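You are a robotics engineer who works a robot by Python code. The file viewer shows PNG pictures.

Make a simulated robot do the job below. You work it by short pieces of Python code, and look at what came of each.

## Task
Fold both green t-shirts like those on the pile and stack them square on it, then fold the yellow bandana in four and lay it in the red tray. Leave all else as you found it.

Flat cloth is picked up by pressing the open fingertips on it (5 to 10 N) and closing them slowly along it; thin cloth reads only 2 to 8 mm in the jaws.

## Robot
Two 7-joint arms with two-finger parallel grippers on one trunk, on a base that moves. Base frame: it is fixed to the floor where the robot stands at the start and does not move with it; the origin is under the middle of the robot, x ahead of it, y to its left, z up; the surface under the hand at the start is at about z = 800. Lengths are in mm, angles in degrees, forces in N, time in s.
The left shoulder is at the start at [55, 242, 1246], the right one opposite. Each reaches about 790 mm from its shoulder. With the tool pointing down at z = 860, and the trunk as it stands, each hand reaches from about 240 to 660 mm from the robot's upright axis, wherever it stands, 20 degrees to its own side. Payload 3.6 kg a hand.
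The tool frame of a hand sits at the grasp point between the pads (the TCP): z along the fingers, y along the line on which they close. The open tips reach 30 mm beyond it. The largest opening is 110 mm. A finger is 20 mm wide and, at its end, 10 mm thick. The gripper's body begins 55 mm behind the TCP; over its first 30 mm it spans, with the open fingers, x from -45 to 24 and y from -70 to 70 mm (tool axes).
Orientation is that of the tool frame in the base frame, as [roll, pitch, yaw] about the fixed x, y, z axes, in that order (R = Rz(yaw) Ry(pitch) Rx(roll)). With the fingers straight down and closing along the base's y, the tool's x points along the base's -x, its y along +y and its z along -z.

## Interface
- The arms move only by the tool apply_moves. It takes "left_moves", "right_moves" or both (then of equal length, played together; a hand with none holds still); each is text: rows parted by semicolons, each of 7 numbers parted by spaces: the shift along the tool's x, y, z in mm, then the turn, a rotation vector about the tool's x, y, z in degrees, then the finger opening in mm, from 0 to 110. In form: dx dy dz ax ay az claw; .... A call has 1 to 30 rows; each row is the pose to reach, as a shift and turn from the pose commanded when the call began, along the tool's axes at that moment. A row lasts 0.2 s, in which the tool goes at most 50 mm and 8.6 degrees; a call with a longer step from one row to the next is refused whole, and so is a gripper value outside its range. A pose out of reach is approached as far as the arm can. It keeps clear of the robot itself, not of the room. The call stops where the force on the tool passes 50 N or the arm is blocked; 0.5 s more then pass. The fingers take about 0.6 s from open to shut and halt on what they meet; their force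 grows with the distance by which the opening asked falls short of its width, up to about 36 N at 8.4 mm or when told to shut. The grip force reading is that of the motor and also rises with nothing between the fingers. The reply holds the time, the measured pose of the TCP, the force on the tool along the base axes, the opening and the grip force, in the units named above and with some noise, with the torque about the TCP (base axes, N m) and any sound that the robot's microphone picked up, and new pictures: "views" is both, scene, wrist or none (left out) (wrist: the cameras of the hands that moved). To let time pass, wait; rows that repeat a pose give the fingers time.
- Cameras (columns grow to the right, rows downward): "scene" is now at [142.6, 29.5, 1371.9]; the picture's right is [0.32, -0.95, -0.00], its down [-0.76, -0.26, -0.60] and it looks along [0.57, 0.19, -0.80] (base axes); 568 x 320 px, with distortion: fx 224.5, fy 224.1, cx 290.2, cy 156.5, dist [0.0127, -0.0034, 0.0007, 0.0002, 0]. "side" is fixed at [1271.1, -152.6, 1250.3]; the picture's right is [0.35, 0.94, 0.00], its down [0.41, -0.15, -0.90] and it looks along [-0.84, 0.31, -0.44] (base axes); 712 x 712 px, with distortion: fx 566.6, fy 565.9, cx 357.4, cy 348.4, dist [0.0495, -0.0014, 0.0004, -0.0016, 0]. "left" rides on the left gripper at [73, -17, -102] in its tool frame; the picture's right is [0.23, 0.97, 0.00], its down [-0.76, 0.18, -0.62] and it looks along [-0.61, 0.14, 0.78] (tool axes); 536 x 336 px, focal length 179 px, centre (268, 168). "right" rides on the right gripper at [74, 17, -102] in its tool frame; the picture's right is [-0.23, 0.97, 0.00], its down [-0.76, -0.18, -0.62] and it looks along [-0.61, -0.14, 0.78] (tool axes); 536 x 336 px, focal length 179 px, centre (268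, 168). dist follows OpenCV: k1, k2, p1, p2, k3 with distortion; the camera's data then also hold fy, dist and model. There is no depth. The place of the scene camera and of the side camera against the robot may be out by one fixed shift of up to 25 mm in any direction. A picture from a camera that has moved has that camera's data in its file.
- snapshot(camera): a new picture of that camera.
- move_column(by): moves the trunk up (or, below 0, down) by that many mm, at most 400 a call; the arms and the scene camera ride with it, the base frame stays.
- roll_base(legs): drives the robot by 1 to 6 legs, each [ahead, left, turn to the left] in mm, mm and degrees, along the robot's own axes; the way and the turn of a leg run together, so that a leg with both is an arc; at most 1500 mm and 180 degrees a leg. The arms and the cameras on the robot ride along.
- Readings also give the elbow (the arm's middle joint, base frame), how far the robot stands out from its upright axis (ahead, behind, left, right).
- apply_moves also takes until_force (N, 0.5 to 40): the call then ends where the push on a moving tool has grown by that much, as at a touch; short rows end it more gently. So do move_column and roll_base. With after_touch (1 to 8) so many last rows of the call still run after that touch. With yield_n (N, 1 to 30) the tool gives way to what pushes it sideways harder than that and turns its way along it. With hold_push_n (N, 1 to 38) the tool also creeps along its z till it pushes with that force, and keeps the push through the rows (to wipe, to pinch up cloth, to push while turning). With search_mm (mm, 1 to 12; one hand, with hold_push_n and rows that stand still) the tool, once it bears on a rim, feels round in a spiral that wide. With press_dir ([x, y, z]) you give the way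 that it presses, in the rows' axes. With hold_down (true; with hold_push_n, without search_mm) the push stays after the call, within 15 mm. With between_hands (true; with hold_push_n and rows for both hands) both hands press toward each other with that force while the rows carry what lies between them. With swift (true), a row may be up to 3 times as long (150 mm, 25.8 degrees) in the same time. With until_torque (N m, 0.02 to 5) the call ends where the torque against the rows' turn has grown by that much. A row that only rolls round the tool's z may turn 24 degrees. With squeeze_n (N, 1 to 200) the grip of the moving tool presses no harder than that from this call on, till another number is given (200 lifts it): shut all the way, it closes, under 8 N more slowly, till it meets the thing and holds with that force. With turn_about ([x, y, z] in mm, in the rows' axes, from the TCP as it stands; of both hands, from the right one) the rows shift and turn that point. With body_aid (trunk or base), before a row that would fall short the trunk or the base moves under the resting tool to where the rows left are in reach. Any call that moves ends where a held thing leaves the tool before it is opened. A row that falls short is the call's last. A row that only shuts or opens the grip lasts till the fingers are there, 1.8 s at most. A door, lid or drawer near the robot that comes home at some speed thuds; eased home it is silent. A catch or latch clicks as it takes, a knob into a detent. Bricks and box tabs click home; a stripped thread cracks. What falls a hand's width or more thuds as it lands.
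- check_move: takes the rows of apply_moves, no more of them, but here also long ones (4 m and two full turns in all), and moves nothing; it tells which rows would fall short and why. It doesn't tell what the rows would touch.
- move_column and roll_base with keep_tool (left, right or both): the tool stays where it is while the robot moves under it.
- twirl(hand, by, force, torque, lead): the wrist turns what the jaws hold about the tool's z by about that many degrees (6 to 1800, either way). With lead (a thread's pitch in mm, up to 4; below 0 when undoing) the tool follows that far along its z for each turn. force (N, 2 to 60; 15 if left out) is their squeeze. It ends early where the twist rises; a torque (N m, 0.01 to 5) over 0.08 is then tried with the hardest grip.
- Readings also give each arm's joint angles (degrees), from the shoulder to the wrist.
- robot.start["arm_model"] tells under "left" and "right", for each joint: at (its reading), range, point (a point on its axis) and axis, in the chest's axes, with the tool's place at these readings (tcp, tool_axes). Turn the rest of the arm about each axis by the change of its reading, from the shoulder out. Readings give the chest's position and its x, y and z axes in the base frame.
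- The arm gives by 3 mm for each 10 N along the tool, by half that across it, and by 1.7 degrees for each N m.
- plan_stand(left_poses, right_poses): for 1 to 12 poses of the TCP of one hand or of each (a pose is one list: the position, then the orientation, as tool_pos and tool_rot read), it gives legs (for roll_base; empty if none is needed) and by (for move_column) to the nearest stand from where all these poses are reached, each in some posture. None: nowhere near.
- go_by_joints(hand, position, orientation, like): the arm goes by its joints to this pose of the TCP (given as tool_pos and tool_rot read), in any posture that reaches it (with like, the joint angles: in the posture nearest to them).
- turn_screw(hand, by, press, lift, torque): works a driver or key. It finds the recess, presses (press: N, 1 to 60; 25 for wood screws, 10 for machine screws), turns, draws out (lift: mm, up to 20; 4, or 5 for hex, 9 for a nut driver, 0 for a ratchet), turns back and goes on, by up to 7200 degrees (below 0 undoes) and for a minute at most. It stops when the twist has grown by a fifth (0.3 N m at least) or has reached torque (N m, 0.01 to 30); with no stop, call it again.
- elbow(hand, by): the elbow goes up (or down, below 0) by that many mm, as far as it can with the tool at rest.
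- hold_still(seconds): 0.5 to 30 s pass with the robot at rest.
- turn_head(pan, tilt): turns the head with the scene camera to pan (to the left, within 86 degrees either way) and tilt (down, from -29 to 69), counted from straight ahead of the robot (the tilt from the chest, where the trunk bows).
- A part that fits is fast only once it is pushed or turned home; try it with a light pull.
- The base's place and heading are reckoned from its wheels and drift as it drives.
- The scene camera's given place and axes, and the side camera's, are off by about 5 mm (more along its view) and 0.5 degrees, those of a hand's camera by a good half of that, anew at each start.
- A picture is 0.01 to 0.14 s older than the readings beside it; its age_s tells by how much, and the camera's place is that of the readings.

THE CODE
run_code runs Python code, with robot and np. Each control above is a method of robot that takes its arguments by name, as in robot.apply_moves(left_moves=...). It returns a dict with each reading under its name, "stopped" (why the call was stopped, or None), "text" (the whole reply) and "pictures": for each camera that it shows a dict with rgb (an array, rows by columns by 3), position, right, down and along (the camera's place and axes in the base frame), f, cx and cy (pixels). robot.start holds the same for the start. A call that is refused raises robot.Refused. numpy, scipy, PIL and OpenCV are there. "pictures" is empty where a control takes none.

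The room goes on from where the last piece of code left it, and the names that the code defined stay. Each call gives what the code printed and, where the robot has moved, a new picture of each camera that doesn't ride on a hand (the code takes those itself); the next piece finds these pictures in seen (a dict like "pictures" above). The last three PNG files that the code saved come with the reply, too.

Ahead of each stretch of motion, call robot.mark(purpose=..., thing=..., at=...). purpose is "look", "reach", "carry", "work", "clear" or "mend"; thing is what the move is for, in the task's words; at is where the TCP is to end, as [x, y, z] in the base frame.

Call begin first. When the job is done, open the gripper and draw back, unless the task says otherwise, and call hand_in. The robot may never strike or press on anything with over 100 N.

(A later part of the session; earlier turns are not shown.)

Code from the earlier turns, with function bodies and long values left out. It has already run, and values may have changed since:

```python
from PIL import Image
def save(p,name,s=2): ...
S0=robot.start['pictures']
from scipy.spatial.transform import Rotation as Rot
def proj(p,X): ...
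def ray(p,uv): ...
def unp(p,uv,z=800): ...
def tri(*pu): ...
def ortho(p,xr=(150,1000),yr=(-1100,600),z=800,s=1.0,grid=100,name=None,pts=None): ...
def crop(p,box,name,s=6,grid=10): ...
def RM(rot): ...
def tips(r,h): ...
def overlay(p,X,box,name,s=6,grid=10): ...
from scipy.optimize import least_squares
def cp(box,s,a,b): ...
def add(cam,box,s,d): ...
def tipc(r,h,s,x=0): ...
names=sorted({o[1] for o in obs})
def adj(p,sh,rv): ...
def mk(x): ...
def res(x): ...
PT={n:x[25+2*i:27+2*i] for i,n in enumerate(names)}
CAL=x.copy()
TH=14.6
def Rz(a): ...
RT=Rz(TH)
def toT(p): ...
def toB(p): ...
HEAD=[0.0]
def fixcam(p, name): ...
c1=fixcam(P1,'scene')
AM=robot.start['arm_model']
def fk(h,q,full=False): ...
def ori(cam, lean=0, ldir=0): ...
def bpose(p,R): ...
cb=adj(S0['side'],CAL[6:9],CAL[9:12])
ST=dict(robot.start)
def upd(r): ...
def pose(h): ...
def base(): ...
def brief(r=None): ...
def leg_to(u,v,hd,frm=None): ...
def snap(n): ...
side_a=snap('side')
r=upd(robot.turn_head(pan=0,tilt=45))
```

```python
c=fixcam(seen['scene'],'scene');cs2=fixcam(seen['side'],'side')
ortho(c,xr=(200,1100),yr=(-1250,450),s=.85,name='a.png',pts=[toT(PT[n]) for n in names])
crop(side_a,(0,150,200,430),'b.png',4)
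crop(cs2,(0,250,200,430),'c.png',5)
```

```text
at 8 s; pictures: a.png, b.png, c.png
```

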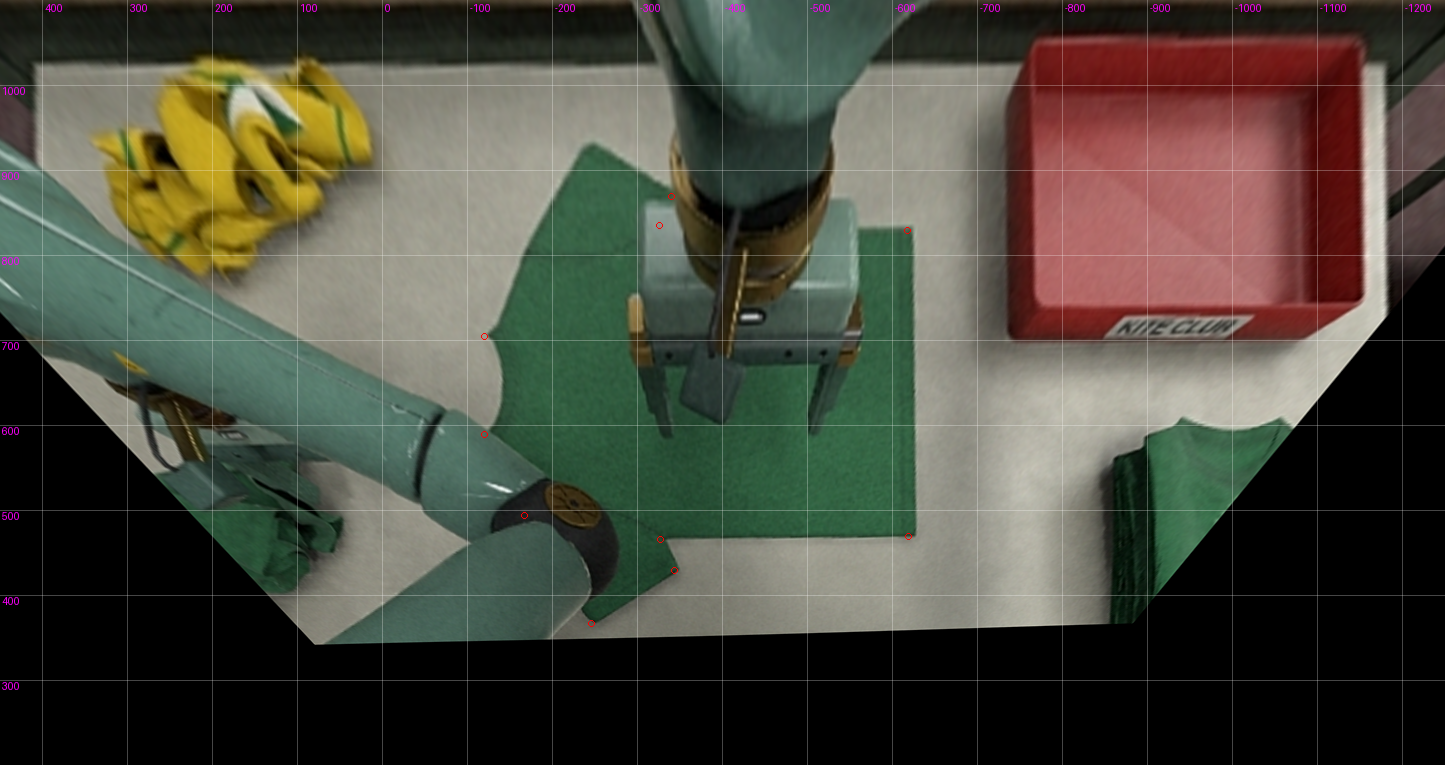

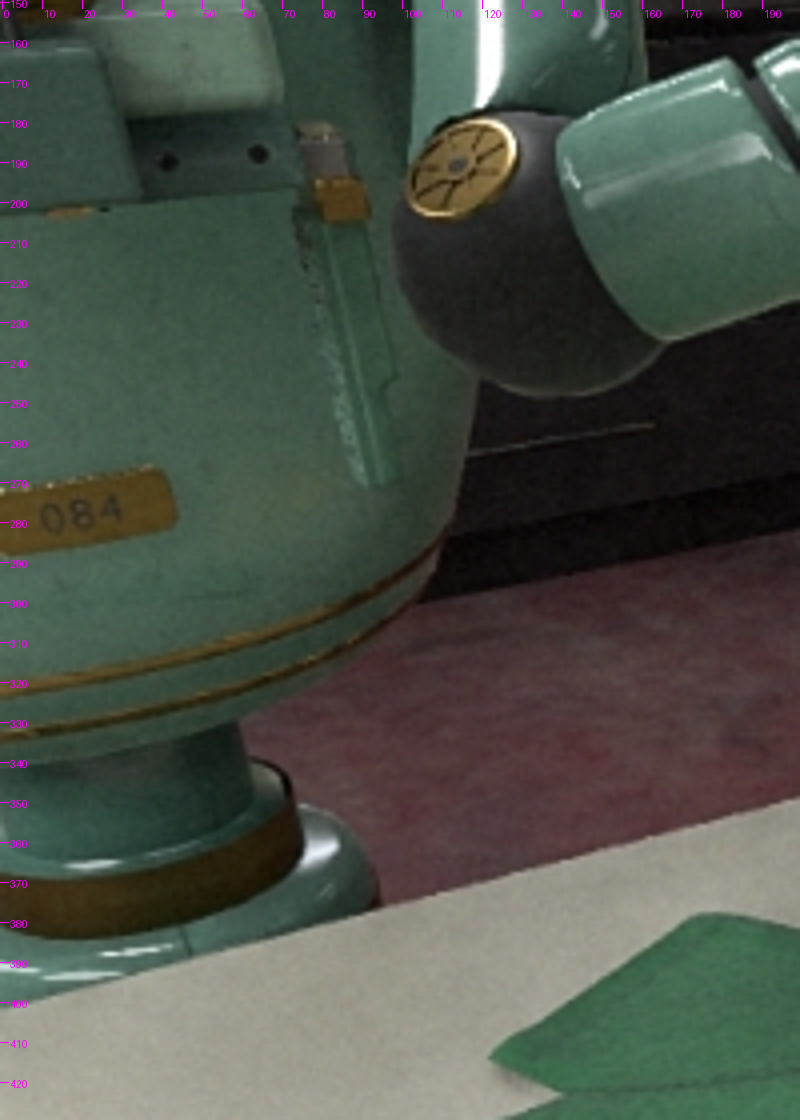

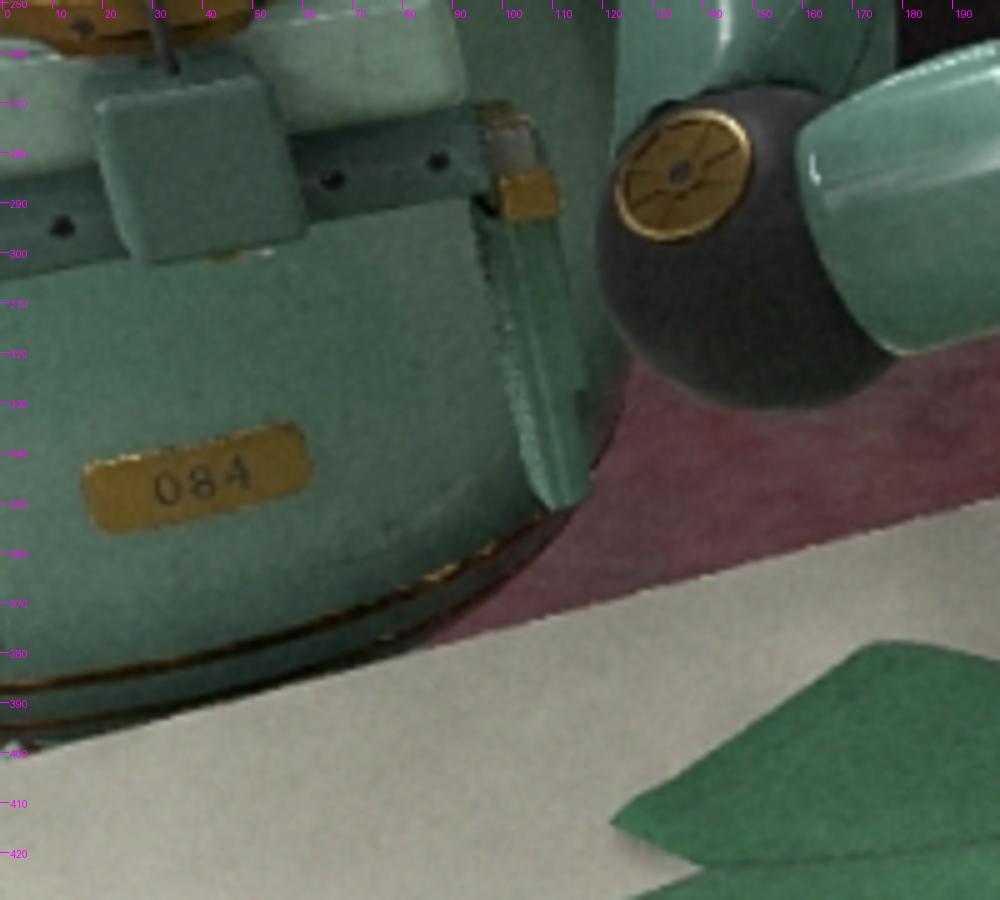

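```python
def onplane(p,uv,ax,val):
    v=ray(p,uv)[0];return (p['position']+v*(val-p['position'][ax])/v[ax]).round(1)
print(onplane(cb,(231.5,229),1,0),onplane(side_a,(19.6,277.5),1,-413),onplane(cs2,(39.7,345),1,-413))
for uv in((40,384),(40,390)): print([onplane(cs2,uv,0,u) for u in(200,220,240)])
def chest(b=None,ch=None):
    if b is None and ch is None: return toT(ST['chest position']),RT.T@np.array(ST['chest axes']).T
    b=base() if b is None else b
    fwd,z,bow=ch
    R=Rz(b[2])@Rot.from_euler('y',bow,degrees=True).as_matrix()
    return np.r_[b[:2],0]+Rz(b[2])@np.array([fwd,0,z]),R
CH0=(34,1248,5.65);CH1=(61,1149,10.5)
def ik(h,p,R,q0,ch=None,w=0.02):
    cp_,cR=chest() if ch is None else ch
    pl=cR.T@(np.array(p)-cp_);Rl=cR.T@R
    lo,hi=np.array(AM[h]['range']).T
    q0=np.clip(q0,lo+1.01,hi-1.01)
    def f(q):
        P,Q=fk(h,q);return np.r_[P-pl,Rot.from_matrix(Q@Rl.T).as_rotvec()*300,w*(q-q0)]
    s=least_squares(f,q0,bounds=(lo+1,hi-1),max_nfev=60)
    P,Q,pts,_=fk(h,s.x,True)
    return s.x,np.linalg.norm(s.fun[:3]),np.degrees(np.linalg.norm(s.fun[3:6])/300),cp_+cR@pts[3]
rng=np.random.default_rng(0)
def sols(h,p,R,ch=None,n=25):
    lo,hi=np.array(AM[h]['range']).T;out=[]
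    for i in range(n):
        q,e,a,el=ik(h,p,R,lo+(hi-lo)*rng.uniform(.15,.85,7),ch,w=0.002)
        if e<1.5 and a<1: out.append((q,el))
    out.sort(key=lambda o:(np.sign(o[0][5]),o[0][2]))
    return out
for h,p in(('left',[390,-255,830]),('right',[480,-615,830])):
    for cam in(180,90,-90):
        print(h,cam)
        for q,el in sols(h,p,ori(cam),n=14): print('  ',q.round().astype(int),el.round())
```

```text
[169.8   0.  972.4] [ 333.7 -413.   992.4] [ 357.8 -413.   903. ]
[array([ 200. , -416.7,  770.9]), array([ 220. , -417.7,  780.4]), array([ 240. , -418.8,  789.9])]
[array([ 200. , -419. ,  760.2]), array([ 220. , -419.9,  769.9]), array([ 240. , -420.9,  779.7])]
left 180
   [  89   43 -109  139   92  -95  128] [ 408.   26. 1085.]
   [  57   44  -76  139  100 -125  131] [350.  29. 983.]
   [  50   42  -69  139  103 -133  133] [335.  23. 961.]
   [  91   42 -111  139 -144   93 -108] [ 411.   24. 1093.]
   [  80   45 -100  139 -151  104 -117] [ 392.   32. 1054.]
left 90
   [  50   42  -68  139  103 -134   43] [333.  22. 959.]
   [  40   38  -58  139  110 -148   47] [308.   6. 926.]
   [  38   38  -56  139  111 -151   49] [303.   3. 920.]
   [  93   42 -113  139 -143   91  163] [ 414.   22. 1099.]
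   [  62   45  -82  139 -163  120  138] [360.  32. 999.]
left -90
   [  94   41 -115  139 -142   90  -15] [ 417.   20. 1106.]
   [  94   41 -115  139 -142   90  -16] [ 416.   21. 1104.]
   [  78   45  -98  139 -152  105  -28] [ 389.   33. 1049.]
right 180
   [  94   52 -109  126   97  -87  104] [ 399. -877. 1113.]
   [  90   52 -104  126   98  -90  104] [ 394. -880. 1100.]
   [  87   53 -101  126   98  -93  105] [ 391. -881. 1092.]
   [  70   53  -81  126  100 -106  107] [ 370. -882. 1043.]
   [  65   52  -76  126  101 -110  107] [ 364. -880. 1029.]
   [  40   42  -44  126  108 -141  115] [ 323. -845.  942.]
   [  36   39  -40  126  110 -147  117] [ 316. -834.  927.]
   [ 116   42 -135  126 -120   65 -114] [ 427. -843. 1190.]
   [ -56  146   33  126 -113   51 -107] [ 440. -810. 1230.]
right 90
   [ 123   35 -146  126 -113   53  -17] [ 439. -813. 1227.]
   [  96   51 -111  126 -132   85  -36] [ 401. -876. 1118.]
   [  33   36  -35  126  160  157 -103] [ 307. -820.  911.]
   [ -56  146   33  126 -113   51  -17] [ 440. -810. 1230.]
right -90
   [  71   53  -83  126  100 -105   17] [ 372. -882. 1046.]
   [  69   53  -79  126  100 -108   17] [ 368. -881. 1038.]
   [  57   50  -65  126  102 -119   19] [ 352. -874. 1002.]
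   [  53   49  -60  126  103 -123   20] [ 346. -870.  989.]
   [  63   52  -73  126 -152  112  124] [ 362. -879. 1023.]
   [  60   51  -69  126 -155  115  122] [ 357. -877. 1013.]
   [ 34  37 -36 126 163 154  80] [ 309. -824.  916.]
   [ 31  34 -33 126 152 163  69] [ 303. -812.  904.]
   [ -59  143   37  126 -115   56  161] [ 435. -824. 1216.]
at 8 s; pictures: none, as the robot has not moved
```

```python
crop(c,(475,190,568,320),'a.png',9)
crop(c1,(318,62,402,120),'b.png',16,5)
```

```text
at 8 s; pictures: a.png, b.png
```

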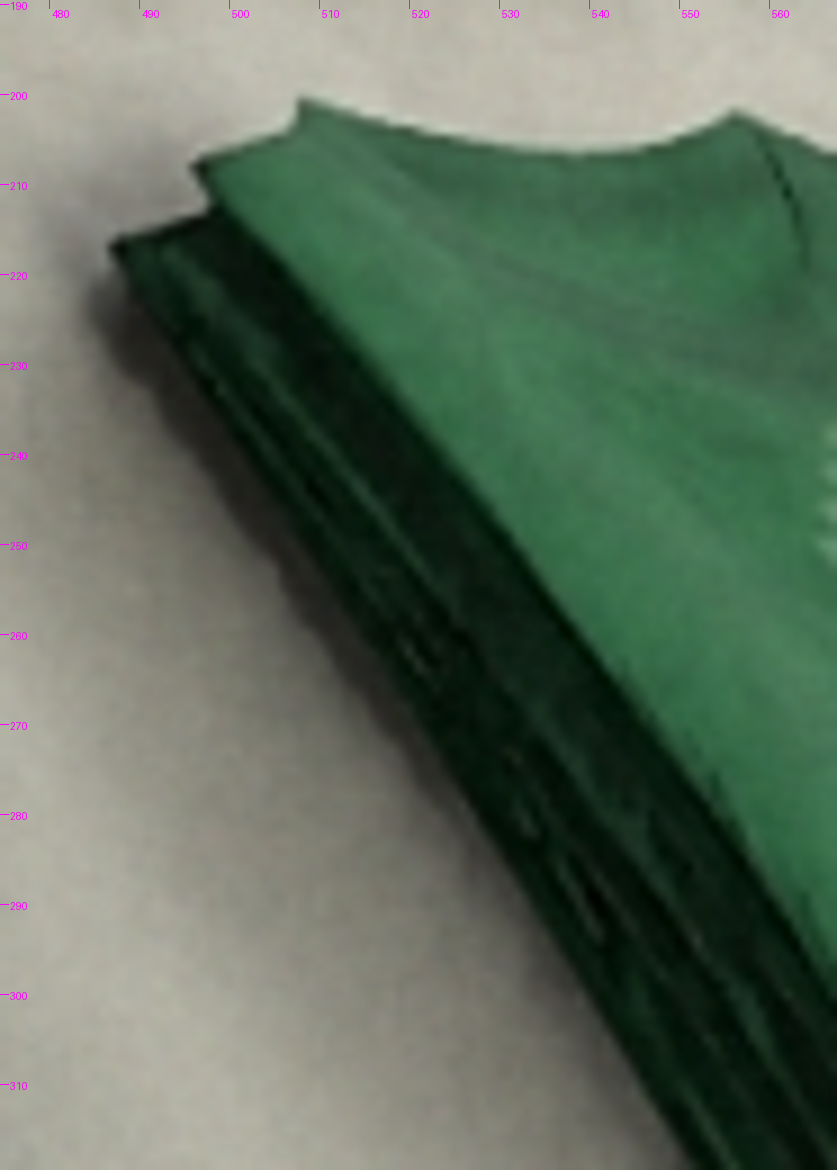

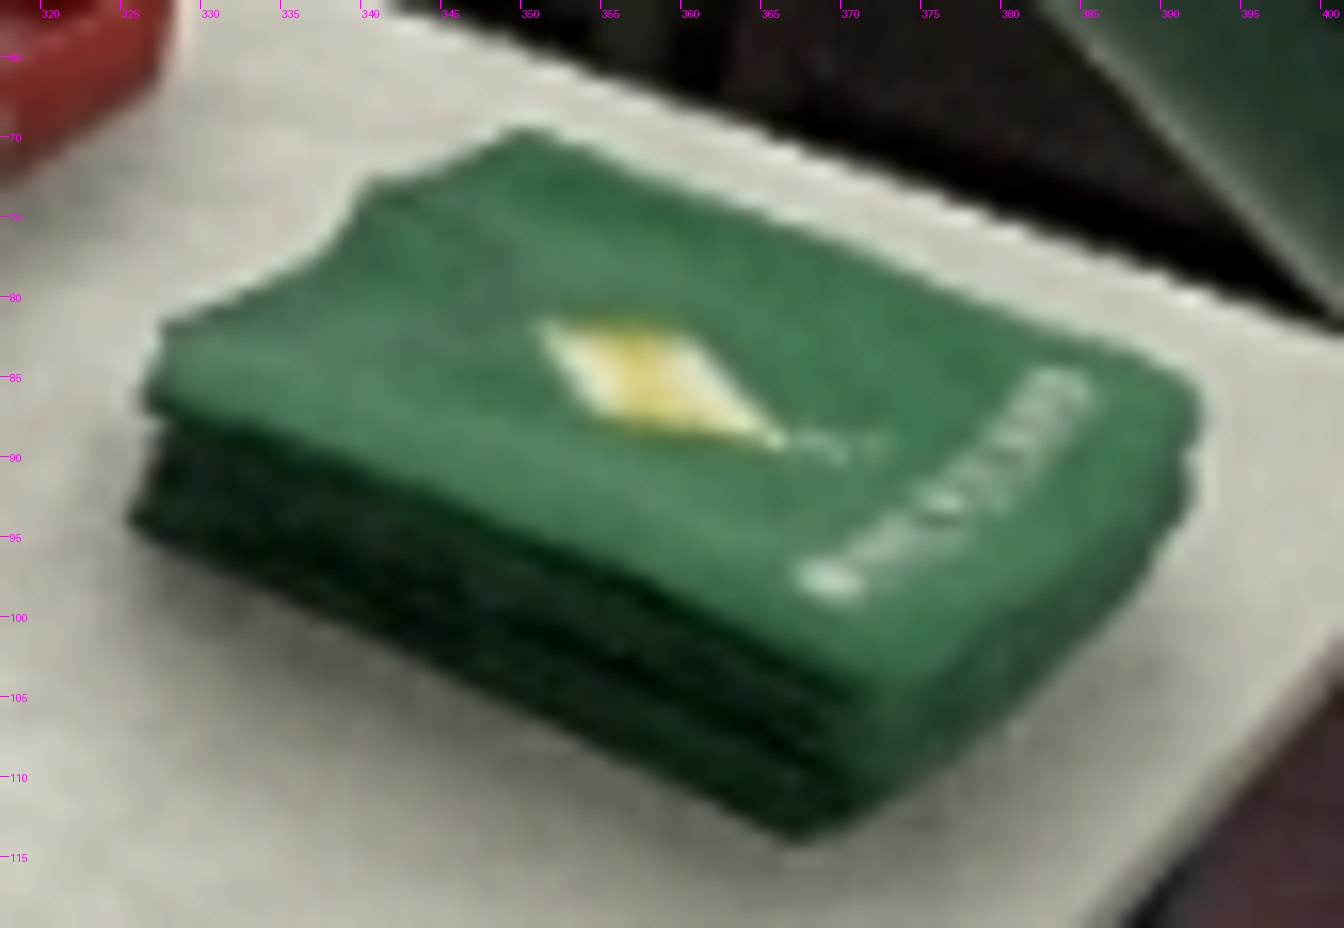

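```python
cc=dict(c);cc['position']=c['position']+np.array([0,6,0])
A_=lambda a,b:cp((475,190),9,a,b);B_=lambda a,b:cp((318,62),16,a,b)
for n,a,b in(('n1',(300,98),(163,323)),('n2',(738,108),(370,180)),('tl',(190,163),(140,402)),('bl',(108,245),(125,517))):
    print(n,tri((cc,A_(*a)),(c1,B_(*b))))
for n,b in(('tfar',(522,126)),('tr',(1200,390)),('mid',(850,240)),('tbr',(870,680))):
    print(n,[unp(c1,B_(*b),z)[0] for z in(835,845)])
ortho(c1,xr=(280,640),yr=(-1120,-780),z=842,s=2.5,grid=50,name='a.png')
```

```text
n1 (array([ 572.7, -876.8,  850.2]), array([1.3, 1.3]))
n2 (array([ 574.5, -984.5,  848.6]), array([1.7, 1.7]))
tl (array([ 552.2, -836.4,  852.2]), array([1., 1.]))
bl (array([ 552.7, -839.5,  815.3]), array([0.1, 0.1]))
tfar [array([  568.5, -1068. ,   835. ]), array([  559.8, -1049.4,   845. ])]
tr [array([  349.6, -1060.2,   835. ]), array([  345. , -1041.7,   845. ])]
mid [array([  461.1, -1071.3,   835. ]), array([  454.4, -1052.6,   845. ])]
tbr [array([ 353.9, -875.2,  835. ]), array([ 349.3, -860.2,  845. ])]
at 8 s; pictures: a.png
```

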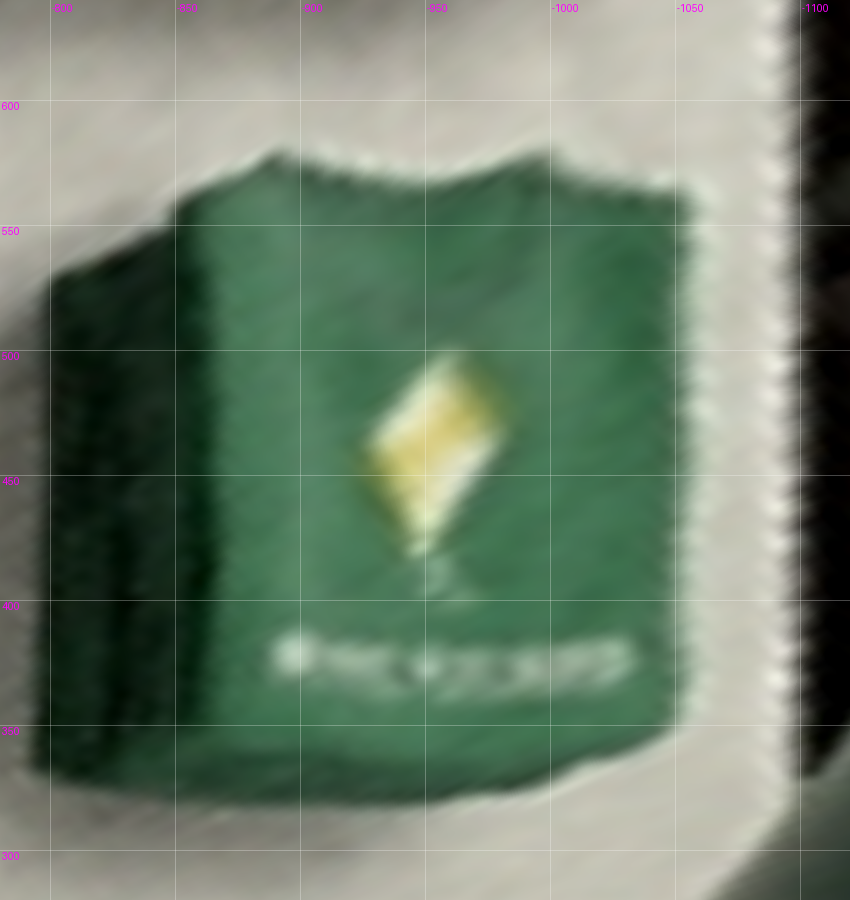

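```python
from scipy.interpolate import CubicSpline, PchipInterpolator
from scipy.spatial.transform import Slerp
WID={'left':110.,'right':110.}
def K(p,R=None,w=None): return (np.array(p,float),R,w)
def dense(h,keys,start=None,m=200):
    p0,R0=pose(h) if start is None else start[:2]
    P=[p0];Rs=[R0];W=[WID[h] if start is None else start[2]]
    for p,R,w in keys: P.append(p);Rs.append(Rs[-1] if R is None else R);W.append(W[-1] if w is None else w)
    return np.array(P),Rs,np.array(W,float)
def plan(L=None,R=None,speed=170,rs=28,n=None,ease=True,starts={}):
    D={h:dense(h,k,starts.get(h)) for h,k in(('left',L),('right',R)) if k}
    m=len(next(iter(D.values()))[0]);dt=np.zeros(m-1)
    for P,Rs,W in D.values():
        assert len(P)==m
        ang=np.array([np.degrees(Rot.from_matrix(Rs[i].T@Rs[i+1]).magnitude()) for i in range(m-1)])
        dt=np.maximum(dt,np.maximum(np.linalg.norm(np.diff(P,axis=0),axis=1)/speed,ang/rs))
    dt=np.maximum(dt,.05);t=np.r_[0,np.cumsum(dt)]
    N=n or max(1,int(np.ceil(t[-1]/.2*(1.12 if ease else 1))))
    while True:
        s=np.arange(1,N+1)/N
        if ease and N>2:
            a=min(.3,2.5/N);g=np.linspace(0,1,401);vv=np.minimum(1,np.minimum(g,1-g)/a*.8+.2);cs_=np.r_[0,np.cumsum((vv[1:]+vv[:-1])/2)];s=np.interp(s,g,cs_/cs_[-1])
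        tt=np.clip(s*t[-1],0,t[-1]);out={};ok=True
        for h,(P,Rs,W) in D.items():
            pp=PchipInterpolator(t,P)(tt) if m>2 else P[0]+(P[1]-P[0])*s[:,None]
            rr=Slerp(t,Rot.from_matrix(np.array(Rs)))(tt).as_matrix();ww=np.interp(tt,t,W)
            out[h]=list(zip(pp,rr,ww))
            ap=np.vstack([P[:1],pp]);ar=[Rs[0]]+list(rr)
            if np.linalg.norm(np.diff(ap,axis=0),axis=1).max()>48 or max(np.degrees(Rot.from_matrix(ar[i].T@ar[i+1]).magnitude()) for i in range(N))>8.2: ok=False
        if ok: return out
        N+=1
def rows(h,path):
    p0,R0=pose(h)
    return ';'.join(' '.join('%.2f'%a for a in np.r_[R0.T@(p-p0),np.degrees(Rot.from_matrix(R0.T@R).as_rotvec()),np.clip(w,0,110)]) for p,R,w in path)
def chk(pl):
    n=len(next(iter(pl.values())));idx=np.unique(np.linspace(0,n-1,min(n,30)).round().astype(int))
    t=robot.check_move(**{h+'_moves':rows(h,[p[i] for i in idx]) for h,p in pl.items()})['text'];print(n,'rows:',t);return 'every row' in t and 'short' not in t
def run(pl,**kw):
    n=len(next(iter(pl.values())));k=int(np.ceil(n/30));cuts=np.linspace(0,n,k+1).round().astype(int)
    for a,b in zip(cuts[:-1],cuts[1:]):
        r=upd(robot.apply_moves(**{h+'_moves':rows(h,p[a:b]) for h,p in pl.items()},**kw))
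        for h,p in pl.items(): WID[h]=float(p[b-1][2])
        if r['stopped']: break
    brief(r)
    for h,p in pl.items():
        e=np.linalg.norm(pose(h)[0]-p[-1][0])
        if e>5: print('  !!',h,'is',round(e,1),'mm off its goal')
    return r
def go(L=None,R=None,speed=170,rs=28,n=None,ease=True,check=True,**kw):
    pl=plan(L,R,speed,rs,n,ease)
    if check and not chk(pl): raise RuntimeError('out of reach')
    return run(pl,**kw)
def sim(h,keys,q=None,ch=None,show=True):
    q=np.array(ST[h+'_joint angles']) if q is None else np.array(q,float)
    for p,R,w in keys:
        q,e,a,el=ik(h,p,R,q,ch)
        if show: print(h,np.round(p),q.round().astype(int),'err',round(e,1),round(a,1),'el',el.round())
    return q
def mark(purpose,thing,at): robot.mark(purpose=purpose,thing=thing,at=[float(a) for a in toB(at)])
def look(xr=(250,1050),yr=(-850,100),s=1.3,z=802,name='a.png',pts=None,cam='scene'):
    c=snap(cam);ortho(c,xr=xr,yr=yr,s=s,z=z,name=name,pts=pts,grid=50);return c
chb=chest(np.array([-45,-415,1]),CH1)
qL=sim('left',[K([378,-257,900],ori(90)),K([378,-257,830],ori(90))],[89,43,-109,139,92,-95,38])
sim('left',[K([238,-257,850],ori(90)),K([300,-257,950],ori(90)),K([410,-257,990],ori(90,10,180)),K([520,-257,940],ori(90,10,180)),K([565,-257,840],ori(90,20,180))],qL,chb)
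qR=sim('right',[K([477,-608,900],ori(-90)),K([477,-608,830],ori(-90))],[94,52,-109,126,97,-87,14])
sim('right',[K([337,-608,850],ori(-90)),K([410,-608,900],ori(-90)),K([465,-608,840],ori(-90,20,180))],qR,chb)
```

```text
left [ 378. -257.  900.] [ 103   41 -107  143  108  -95   40] err 11.9 1.4 el [ 422.   19. 1147.]
left [ 378. -257.  830.] [  91   42 -112  141   90  -94   41] err 0.0 0.0 el [ 414.   21. 1092.]
left [ 238. -257.  850.] [  94   42 -111  143   95  -94   41] err 0.0 0.0 el [ 274.   22. 1108.]
left [ 300. -257.  950.] [ 110   44 -101  135  121  -98   30] err 0.0 0.0 el [ 270.   28. 1180.]
left [ 410. -257.  990.] [ 111   36  -98  102  143 -111   11] err 0.0 0.0 el [ 295.   -9. 1190.]
left [ 520. -257.  940.] [ 102   22  -96   68  137 -113   -8] err 0.0 0.0 el [ 329.  -75. 1149.]
left [ 565. -257.  840.] [  89   -4  -94   11  135 -118  -36] err 11.2 1.3 el [ 334. -215. 1082.]
right [ 477. -608.  900.] [ 105   52 -107  131  111  -93   18] err 0.0 0.0 el [ 399. -879. 1153.]
right [ 477. -608.  830.] [  94   50 -109  126   97  -87   16] err 0.0 0.0 el [ 404. -872. 1112.]
right [ 337. -608.  850.] [  97   50 -109  127  101  -89   16] err 0.0 0.0 el [ 262. -875. 1124.]
right [ 410. -608.  900.] [ 103   47 -104  114  115  -94    6] err 0.0 0.0 el [ 278. -858. 1150.]
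right [ 465. -608.  840.] [  93   31 -102   76  135 -106  -12] err 0.0 0.0 el [ 320. -788. 1104.]
at 8 s; pictures: none, as the robot has not moved
```

```python
def jpath(h,q1,n=11):
    q0=np.array(ST[h+'_joint angles']);cp_,cR=chest()
    for s in np.linspace(0,1,n):
        P,Q,pts,_=fk(h,q0+(q1-q0)*s,True)
        print(round(s,1),'tip',(cp_+cR@(P+30*Q[:,2])).round(),'z',(cR@Q[:,2]).round(2),'el',(cp_+cR@pts[3]).round(),'wr',(cp_+cR@pts[5]).round())
qL1=sim('left',[K([430,-215,905],ori(100))],[89,43,-109,139,92,-95,38])
jpath('left',qL1)
print(robot.check_move(left_moves='0 0 -100 0 0 0 110')['text'])
qR1=sim('right',[K([477,-608,900],ori(-90))],[94,52,-109,126,97,-87,14])
jpath('right',qR1,6)
```

```text
left [ 430. -215.  905.] [ 102   53 -103  139  111  -98   35] err 0.0 0.0 el [ 378.   65. 1143.]
0.0 tip [494. -27. 848.] z [-0.06  0.   -1.  ] el [ 398. -269.  952.] wr [ 506.  -27. 1068.]
0.1 tip [591.   3. 970.] z [ 0.37  0.22 -0.9 ] el [ 422. -234.  969.] wr [ 510.  -44. 1168.]
0.2 tip [ 651.  -14. 1106.] z [ 0.7   0.31 -0.64] el [ 442. -199.  989.] wr [ 497.  -82. 1248.]
0.3 tip [ 674.  -79. 1221.] z [ 0.9   0.25 -0.35] el [ 455. -165. 1012.] wr [ 476. -134. 1299.]
0.4 tip [ 671. -172. 1283.] z [ 0.98  0.08 -0.16] el [ 462. -131. 1035.] wr [ 454. -189. 1319.]
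0.5 tip [ 655. -265. 1281.] z [ 0.98 -0.13 -0.14] el [ 464.  -97. 1058.] wr [ 439. -237. 1311.]
0.6 tip [ 636. -330. 1221.] z [ 0.92 -0.27 -0.27] el [ 459.  -64. 1080.] wr [ 433. -270. 1281.]
0.7 tip [ 611. -350. 1126.] z [ 0.81 -0.3  -0.51] el [ 448.  -30. 1101.] wr [ 434. -284. 1238.]
0.8 tip [ 572. -326. 1023.] z [ 0.62 -0.22 -0.76] el [ 431.    3. 1118.] wr [ 437. -277. 1189.]
0.9 tip [ 512. -273.  934.] z [ 0.34 -0.09 -0.94] el [ 407.   35. 1133.] wr [ 437. -252. 1140.]
1.0 tip [ 430. -215.  875.] z [-0.  0. -1.] el [ 378.   65. 1143.] wr [ 430. -215. 1095.]
left hand would fall short: row 1 (row 1: joint 2, 6 at its end (1 is at the shoulder); short by 91.0 mm and 0.0 degrees; another posture of the arm reaches the last pose; with body_aid the robot looks for a place from which the rows are in reach)
right [ 477. -608.  900.] [ 105   52 -107  131  111  -93   18] err 0.0 0.0 el [ 399. -879. 1153.]
0.0 tip [ 501. -413.  942.] z [-0.01  0.   -1.  ] el [ 472. -686. 1258.] wr [ 502. -414. 1162.]
0.2 tip [ 505. -452.  929.] z [-0.01  0.01 -1.  ] el [ 472. -729. 1236.] wr [ 508. -455. 1149.]
0.4 tip [ 505. -492.  915.] z [-0.02  0.02 -1.  ] el [ 464. -771. 1214.] wr [ 509. -496. 1135.]
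0.6 tip [ 500. -531.  899.] z [-0.02  0.02 -1.  ] el [ 449. -810. 1191.] wr [ 504. -535. 1119.]
0.8 tip [ 491. -570.  884.] z [-0.01  0.01 -1.  ] el [ 427. -847. 1171.] wr [ 493. -573. 1104.]
1.0 tip [ 477. -608.  870.] z [ 0.  0. -1.] el [ 399. -879. 1153.] wr [ 477. -608. 1090.]
at 8 s; pictures: scene, side
```

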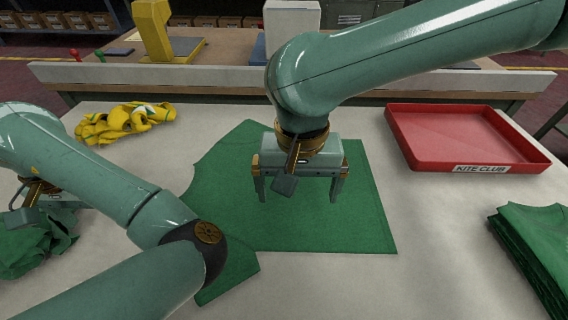

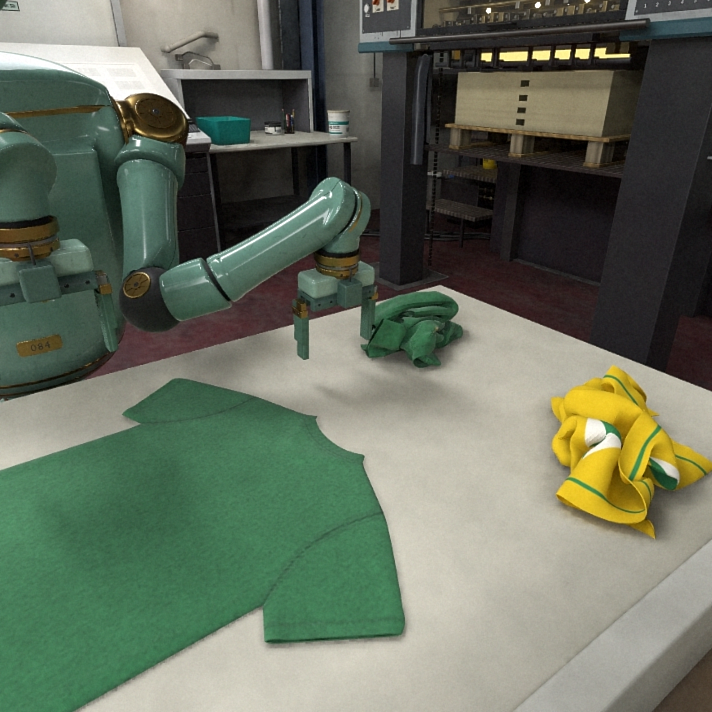

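```python
def gj(h,p,R,like):
    b=bpose(p,R)
    r=upd(robot.go_by_joints(hand=h,position=[float(a) for a in b[:3]],orientation=[float(a) for a in b[3:]],like=[float(a) for a in like]));brief(r);return r
mark('reach','flat green t-shirt, near hem corner',[477,-608,880])
go(R=[K([477,-608,880],ori(-90),50)],rs=38)
mark('reach','flat green t-shirt, near sleeve',[410,-245,885])
qL1=sim('left',[K([410,-245,885],ori(95))],qL1)
gj('left',[410,-245,885],ori(95),qL1)
cl=snap('left');cr=snap('right');save(cl,'a.png');save(cr,'b.png')
```

```text
14 rows: every row is in reach
left [495.2 -27.5 877.1] z [-0.06 -0.   -1.  ] x [-1.   -0.02  0.06] w 109.9 g 0.0 F [ 0.1 -0.5  0.1] q [  56  -24   54  115   14 -163    2] el [ 397. -270.  952.]
right [ 475.9 -608.3  880.1] z [-0.    0.01 -1.  ] x [-0.01 -1.   -0.01] w 51.8 g 0.0 F [ 0.2  0.1 -0.2] q [ 103   52 -109  130  107  -90   17] el [ 399. -878. 1146.]
t 11.1 base [  95.  -415.4    1.1] chest [ 158. -413. 1149.] bow 10.6
left [ 410. -245.  885.] [  98   46 -105  140  105  -97   39] err 0.0 0.0 el [ 403.   39. 1128.]
left [ 410.6 -244.8  884.4] z [-0. -0. -1.] x [-0.09  1.   -0.  ] w 109.9 g 0.2 F [-0.4 -0.2  0.2] q [  98   46 -105  140  105  -96   38] el [ 402.   41. 1129.]
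right [ 476.1 -608.   879.6] z [-0.  0. -1.] x [-0.01 -1.   -0.  ] w 51.8 g 0.1 F [ 0.  -0.3 -0.3] q [ 103   52 -109  130  107  -90   17] el [ 400. -878. 1145.]
t 15.8 base [  95.  -415.4    1.1] chest [ 158. -413. 1149.] bow 10.6
at 16 s; pictures: scene, side, a.png, b.png
```

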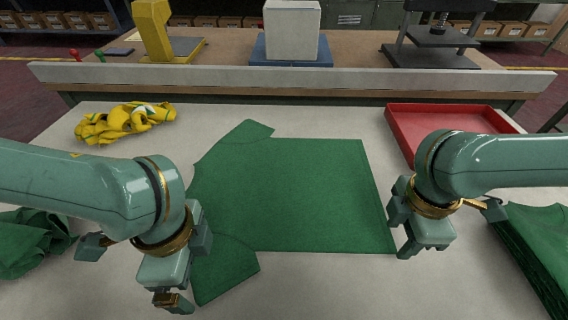

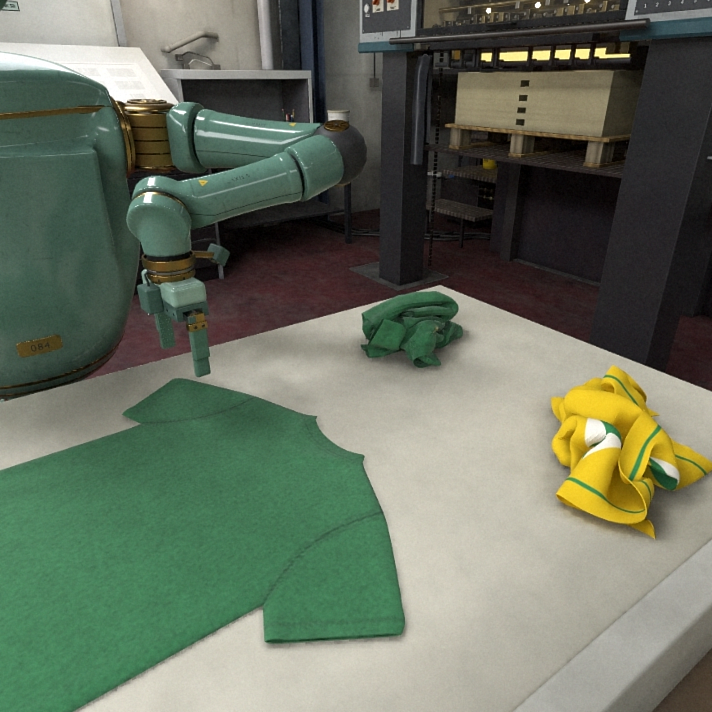

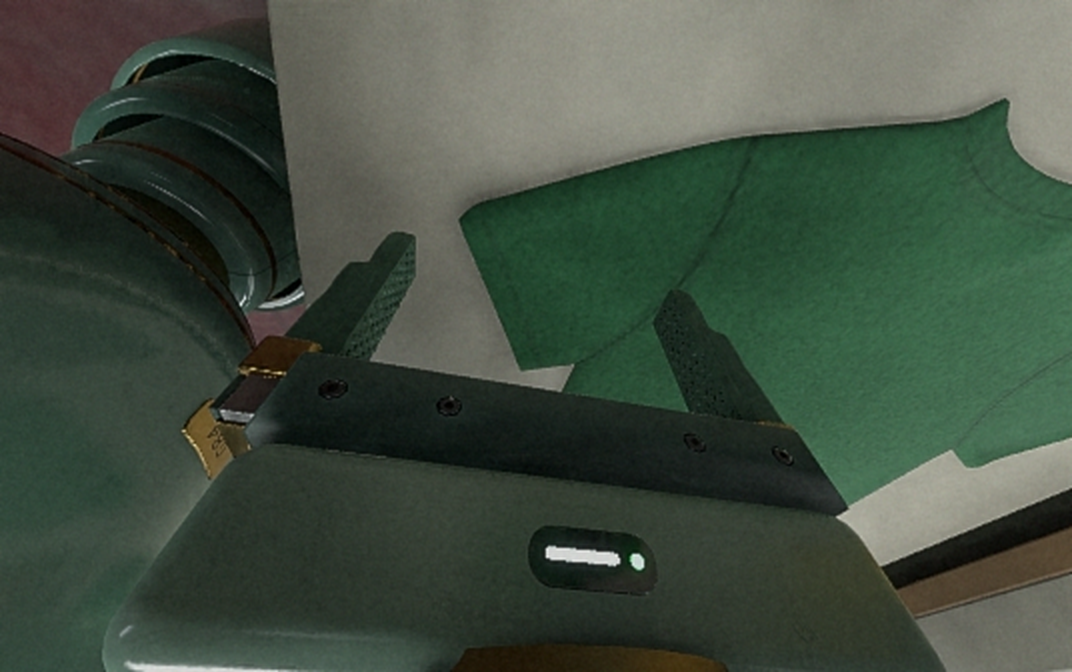

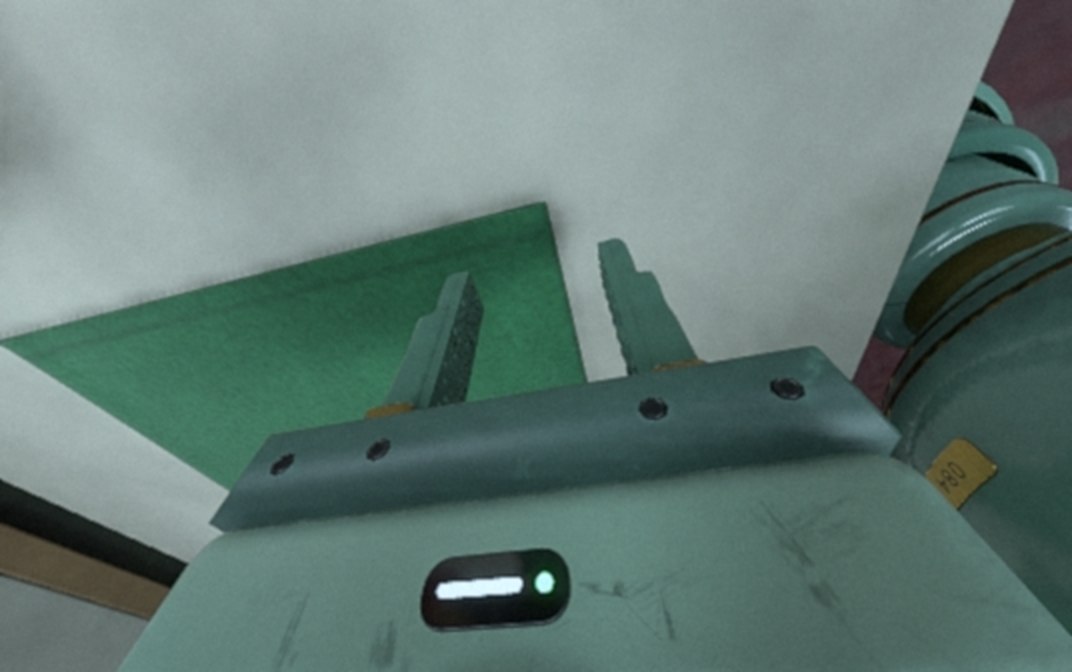

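```python
H=lambda a,b:(a/2-.5,b/2-.5)
print('C',unp(cl,H(459,218),803),unp(cl,H(475,204),803),'D',unp(cl,H(521,371),803),'A',unp(cl,H(1008,99),803),'edge',unp(cl,H(285,150),800))
print('F',unp(cr,H(547,202),803),'G',unp(cr,H(0,341),803),'edge',unp(cr,H(930,195),800))
print(tri((cl,H(205,440)),(cr,H(967,476))))
```

```text
C [[ 367.3 -249.1  803. ]] [[ 373.8 -239.5  803. ]] D [[ 428.3 -344.   803. ]] A [[ 580.7 -126.4  803. ]] edge [[ 282.7 -243.5  800. ]]
F [[ 467.4 -623.9  803. ]] G [[ 830.3 -621.   803. ]] edge [[ 281.8 -581.4  800. ]]
(array([ 245.8, -413. ,  858.6]), array([4.5, 4.5]))
at 16 s; pictures: none, as the robot has not moved
```

```python
def still(hs,ws):
    return {h:[(pose(h)[0],pose(h)[1],w) for w in (ws[h] if isinstance(ws,dict) else ws)] for h in hs}
mark('reach','flat green t-shirt, near sleeve and hem corner',[379,-257,831])
go(L=[K([384,-255,855],ori(90),56),K([379,-257,839],ori(90),50)],R=[K([476,-608,855],ori(-90),50),K([476,-608,839],ori(-90),50)],speed=80)
r=run(still(('left','right'),[50]*4),hold_push_n=7)
cl=snap('left');cr=snap('right');save(cl,'a.png');save(cr,'b.png')
```

```text
5 rows: every row is in reach
left [ 378.8 -257.4  839. ] z [-0.    0.01 -1.  ] x [-0.    1.    0.01] w 50.0 g 0.0 F [0.1 0.1 0.5] q [  90   42 -110  142   94  -96   42] el [ 413.   22. 1092.]
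right [ 476.  -608.   838.3] z [ 0. -0. -1.] x [ 0. -1.  0.] w 51.8 g 0.1 F [ 0.4 -0.  -0.1] q [  97   50 -111  127   99  -87   16] el [ 404. -872. 1121.]
t 17.4 base [  95.  -415.4    1.1] chest [ 158. -413. 1149.] bow 10.6
left [ 378.6 -257.2  832.3] z [ 0.    0.01 -1.  ] x [-0.    1.    0.01] w 50.0 g 0.0 F [-0.2  0.1  4.5] q [  89   42 -110  141   92  -96   41] el [ 412.   22. 1086.]
right [ 476.2 -608.4  833.8] z [ 0.01 -0.   -1.  ] x [ 0. -1.  0.] w 51.6 g 0.2 F [-0.3 -0.7  7.1] q [  96   50 -111  127   97  -86   16] el [ 404. -872. 1118.]
t 18.6 base [  95.  -415.4    1.1] chest [ 157. -413. 1149.] bow 10.6
  !! left is 6.7 mm off its goal
at 19 s; pictures: scene, side, a.png, b.png
```

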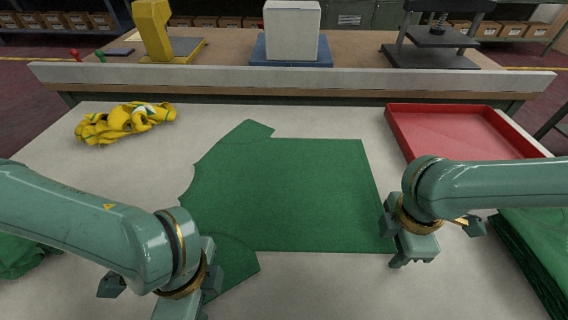

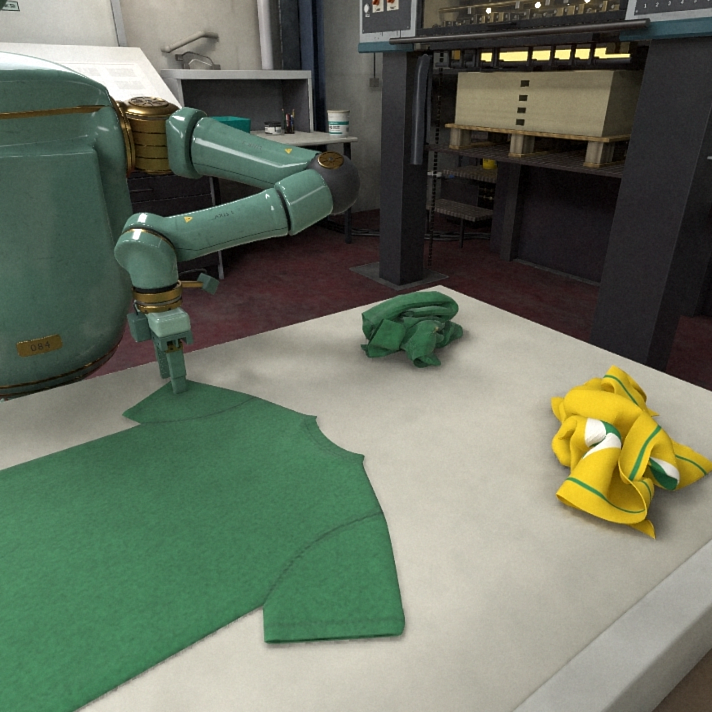

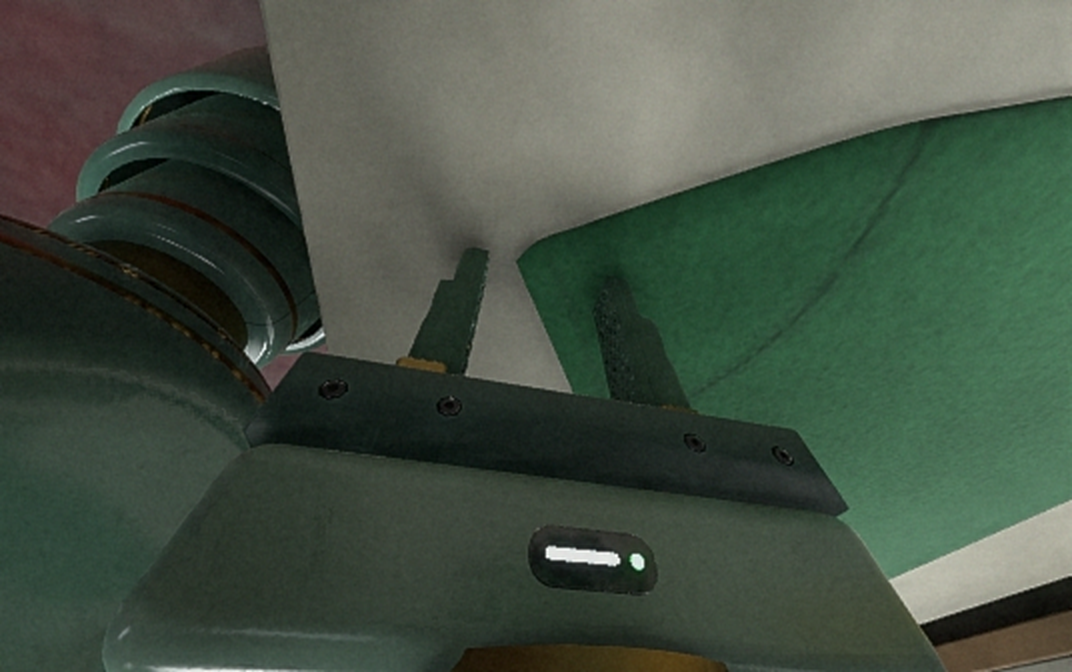

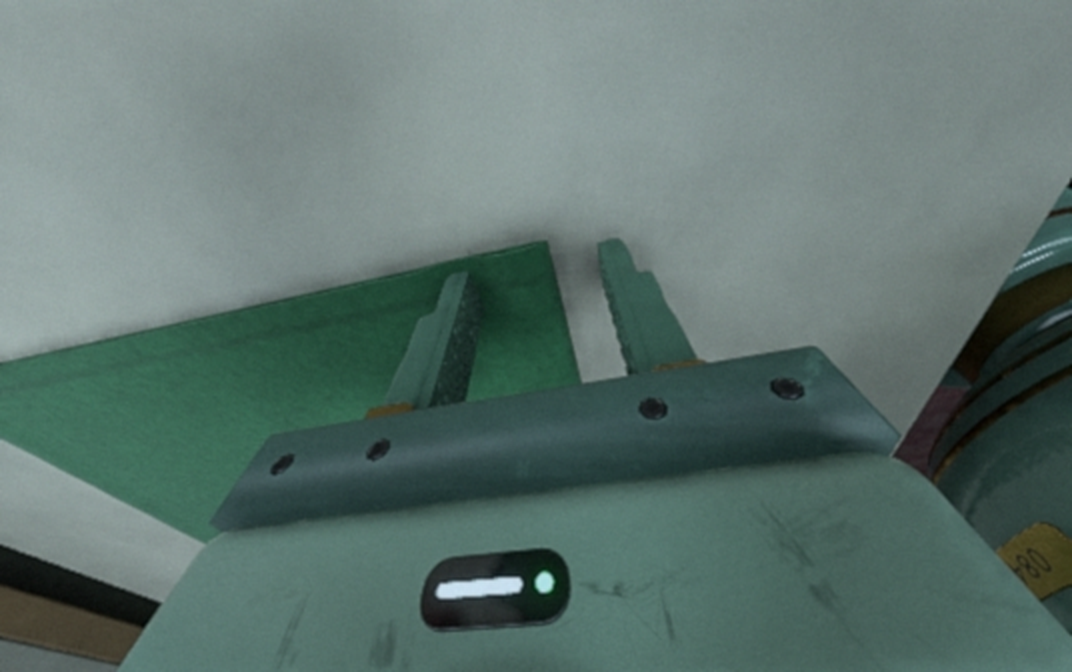

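```python
r=run(still(('left','right'),[50,43,36,29,22,15,8,0,0]),hold_push_n=7)
def hands(s=4):
    global cl,cr
    cl=snap('left');cr=snap('right')
    I=Image.new('RGB',(1440,640))
    for i,c in enumerate((cl,cr)): I.paste(Image.fromarray(c['rgb'][60:220,180:360]).resize((720,640),Image.BICUBIC),(720*i,0))
    I.save('h.png')
hands()
```

```text
left [ 378.7 -257.3  832.4] z [ 0.01  0.   -1.  ] x [-0.  1.  0.] w 3.5 g 26.3 F [ 1.  -0.1  6.8] q [  89   42 -110  141   92  -96   41] el [ 411.   23. 1086.]
right [ 476.7 -608.   834.2] z [ 0.01 -0.   -1.  ] x [ 0. -1.  0.] w 3.5 g 30.1 F [0.3 0.7 6.1] q [  96   50 -111  127   98  -87   16] el [ 405. -872. 1118.]
t 22.0 base [  95.  -415.4    1.1] chest [ 157. -413. 1149.] bow 10.6
at 22 s; pictures: scene, side, h.png
```

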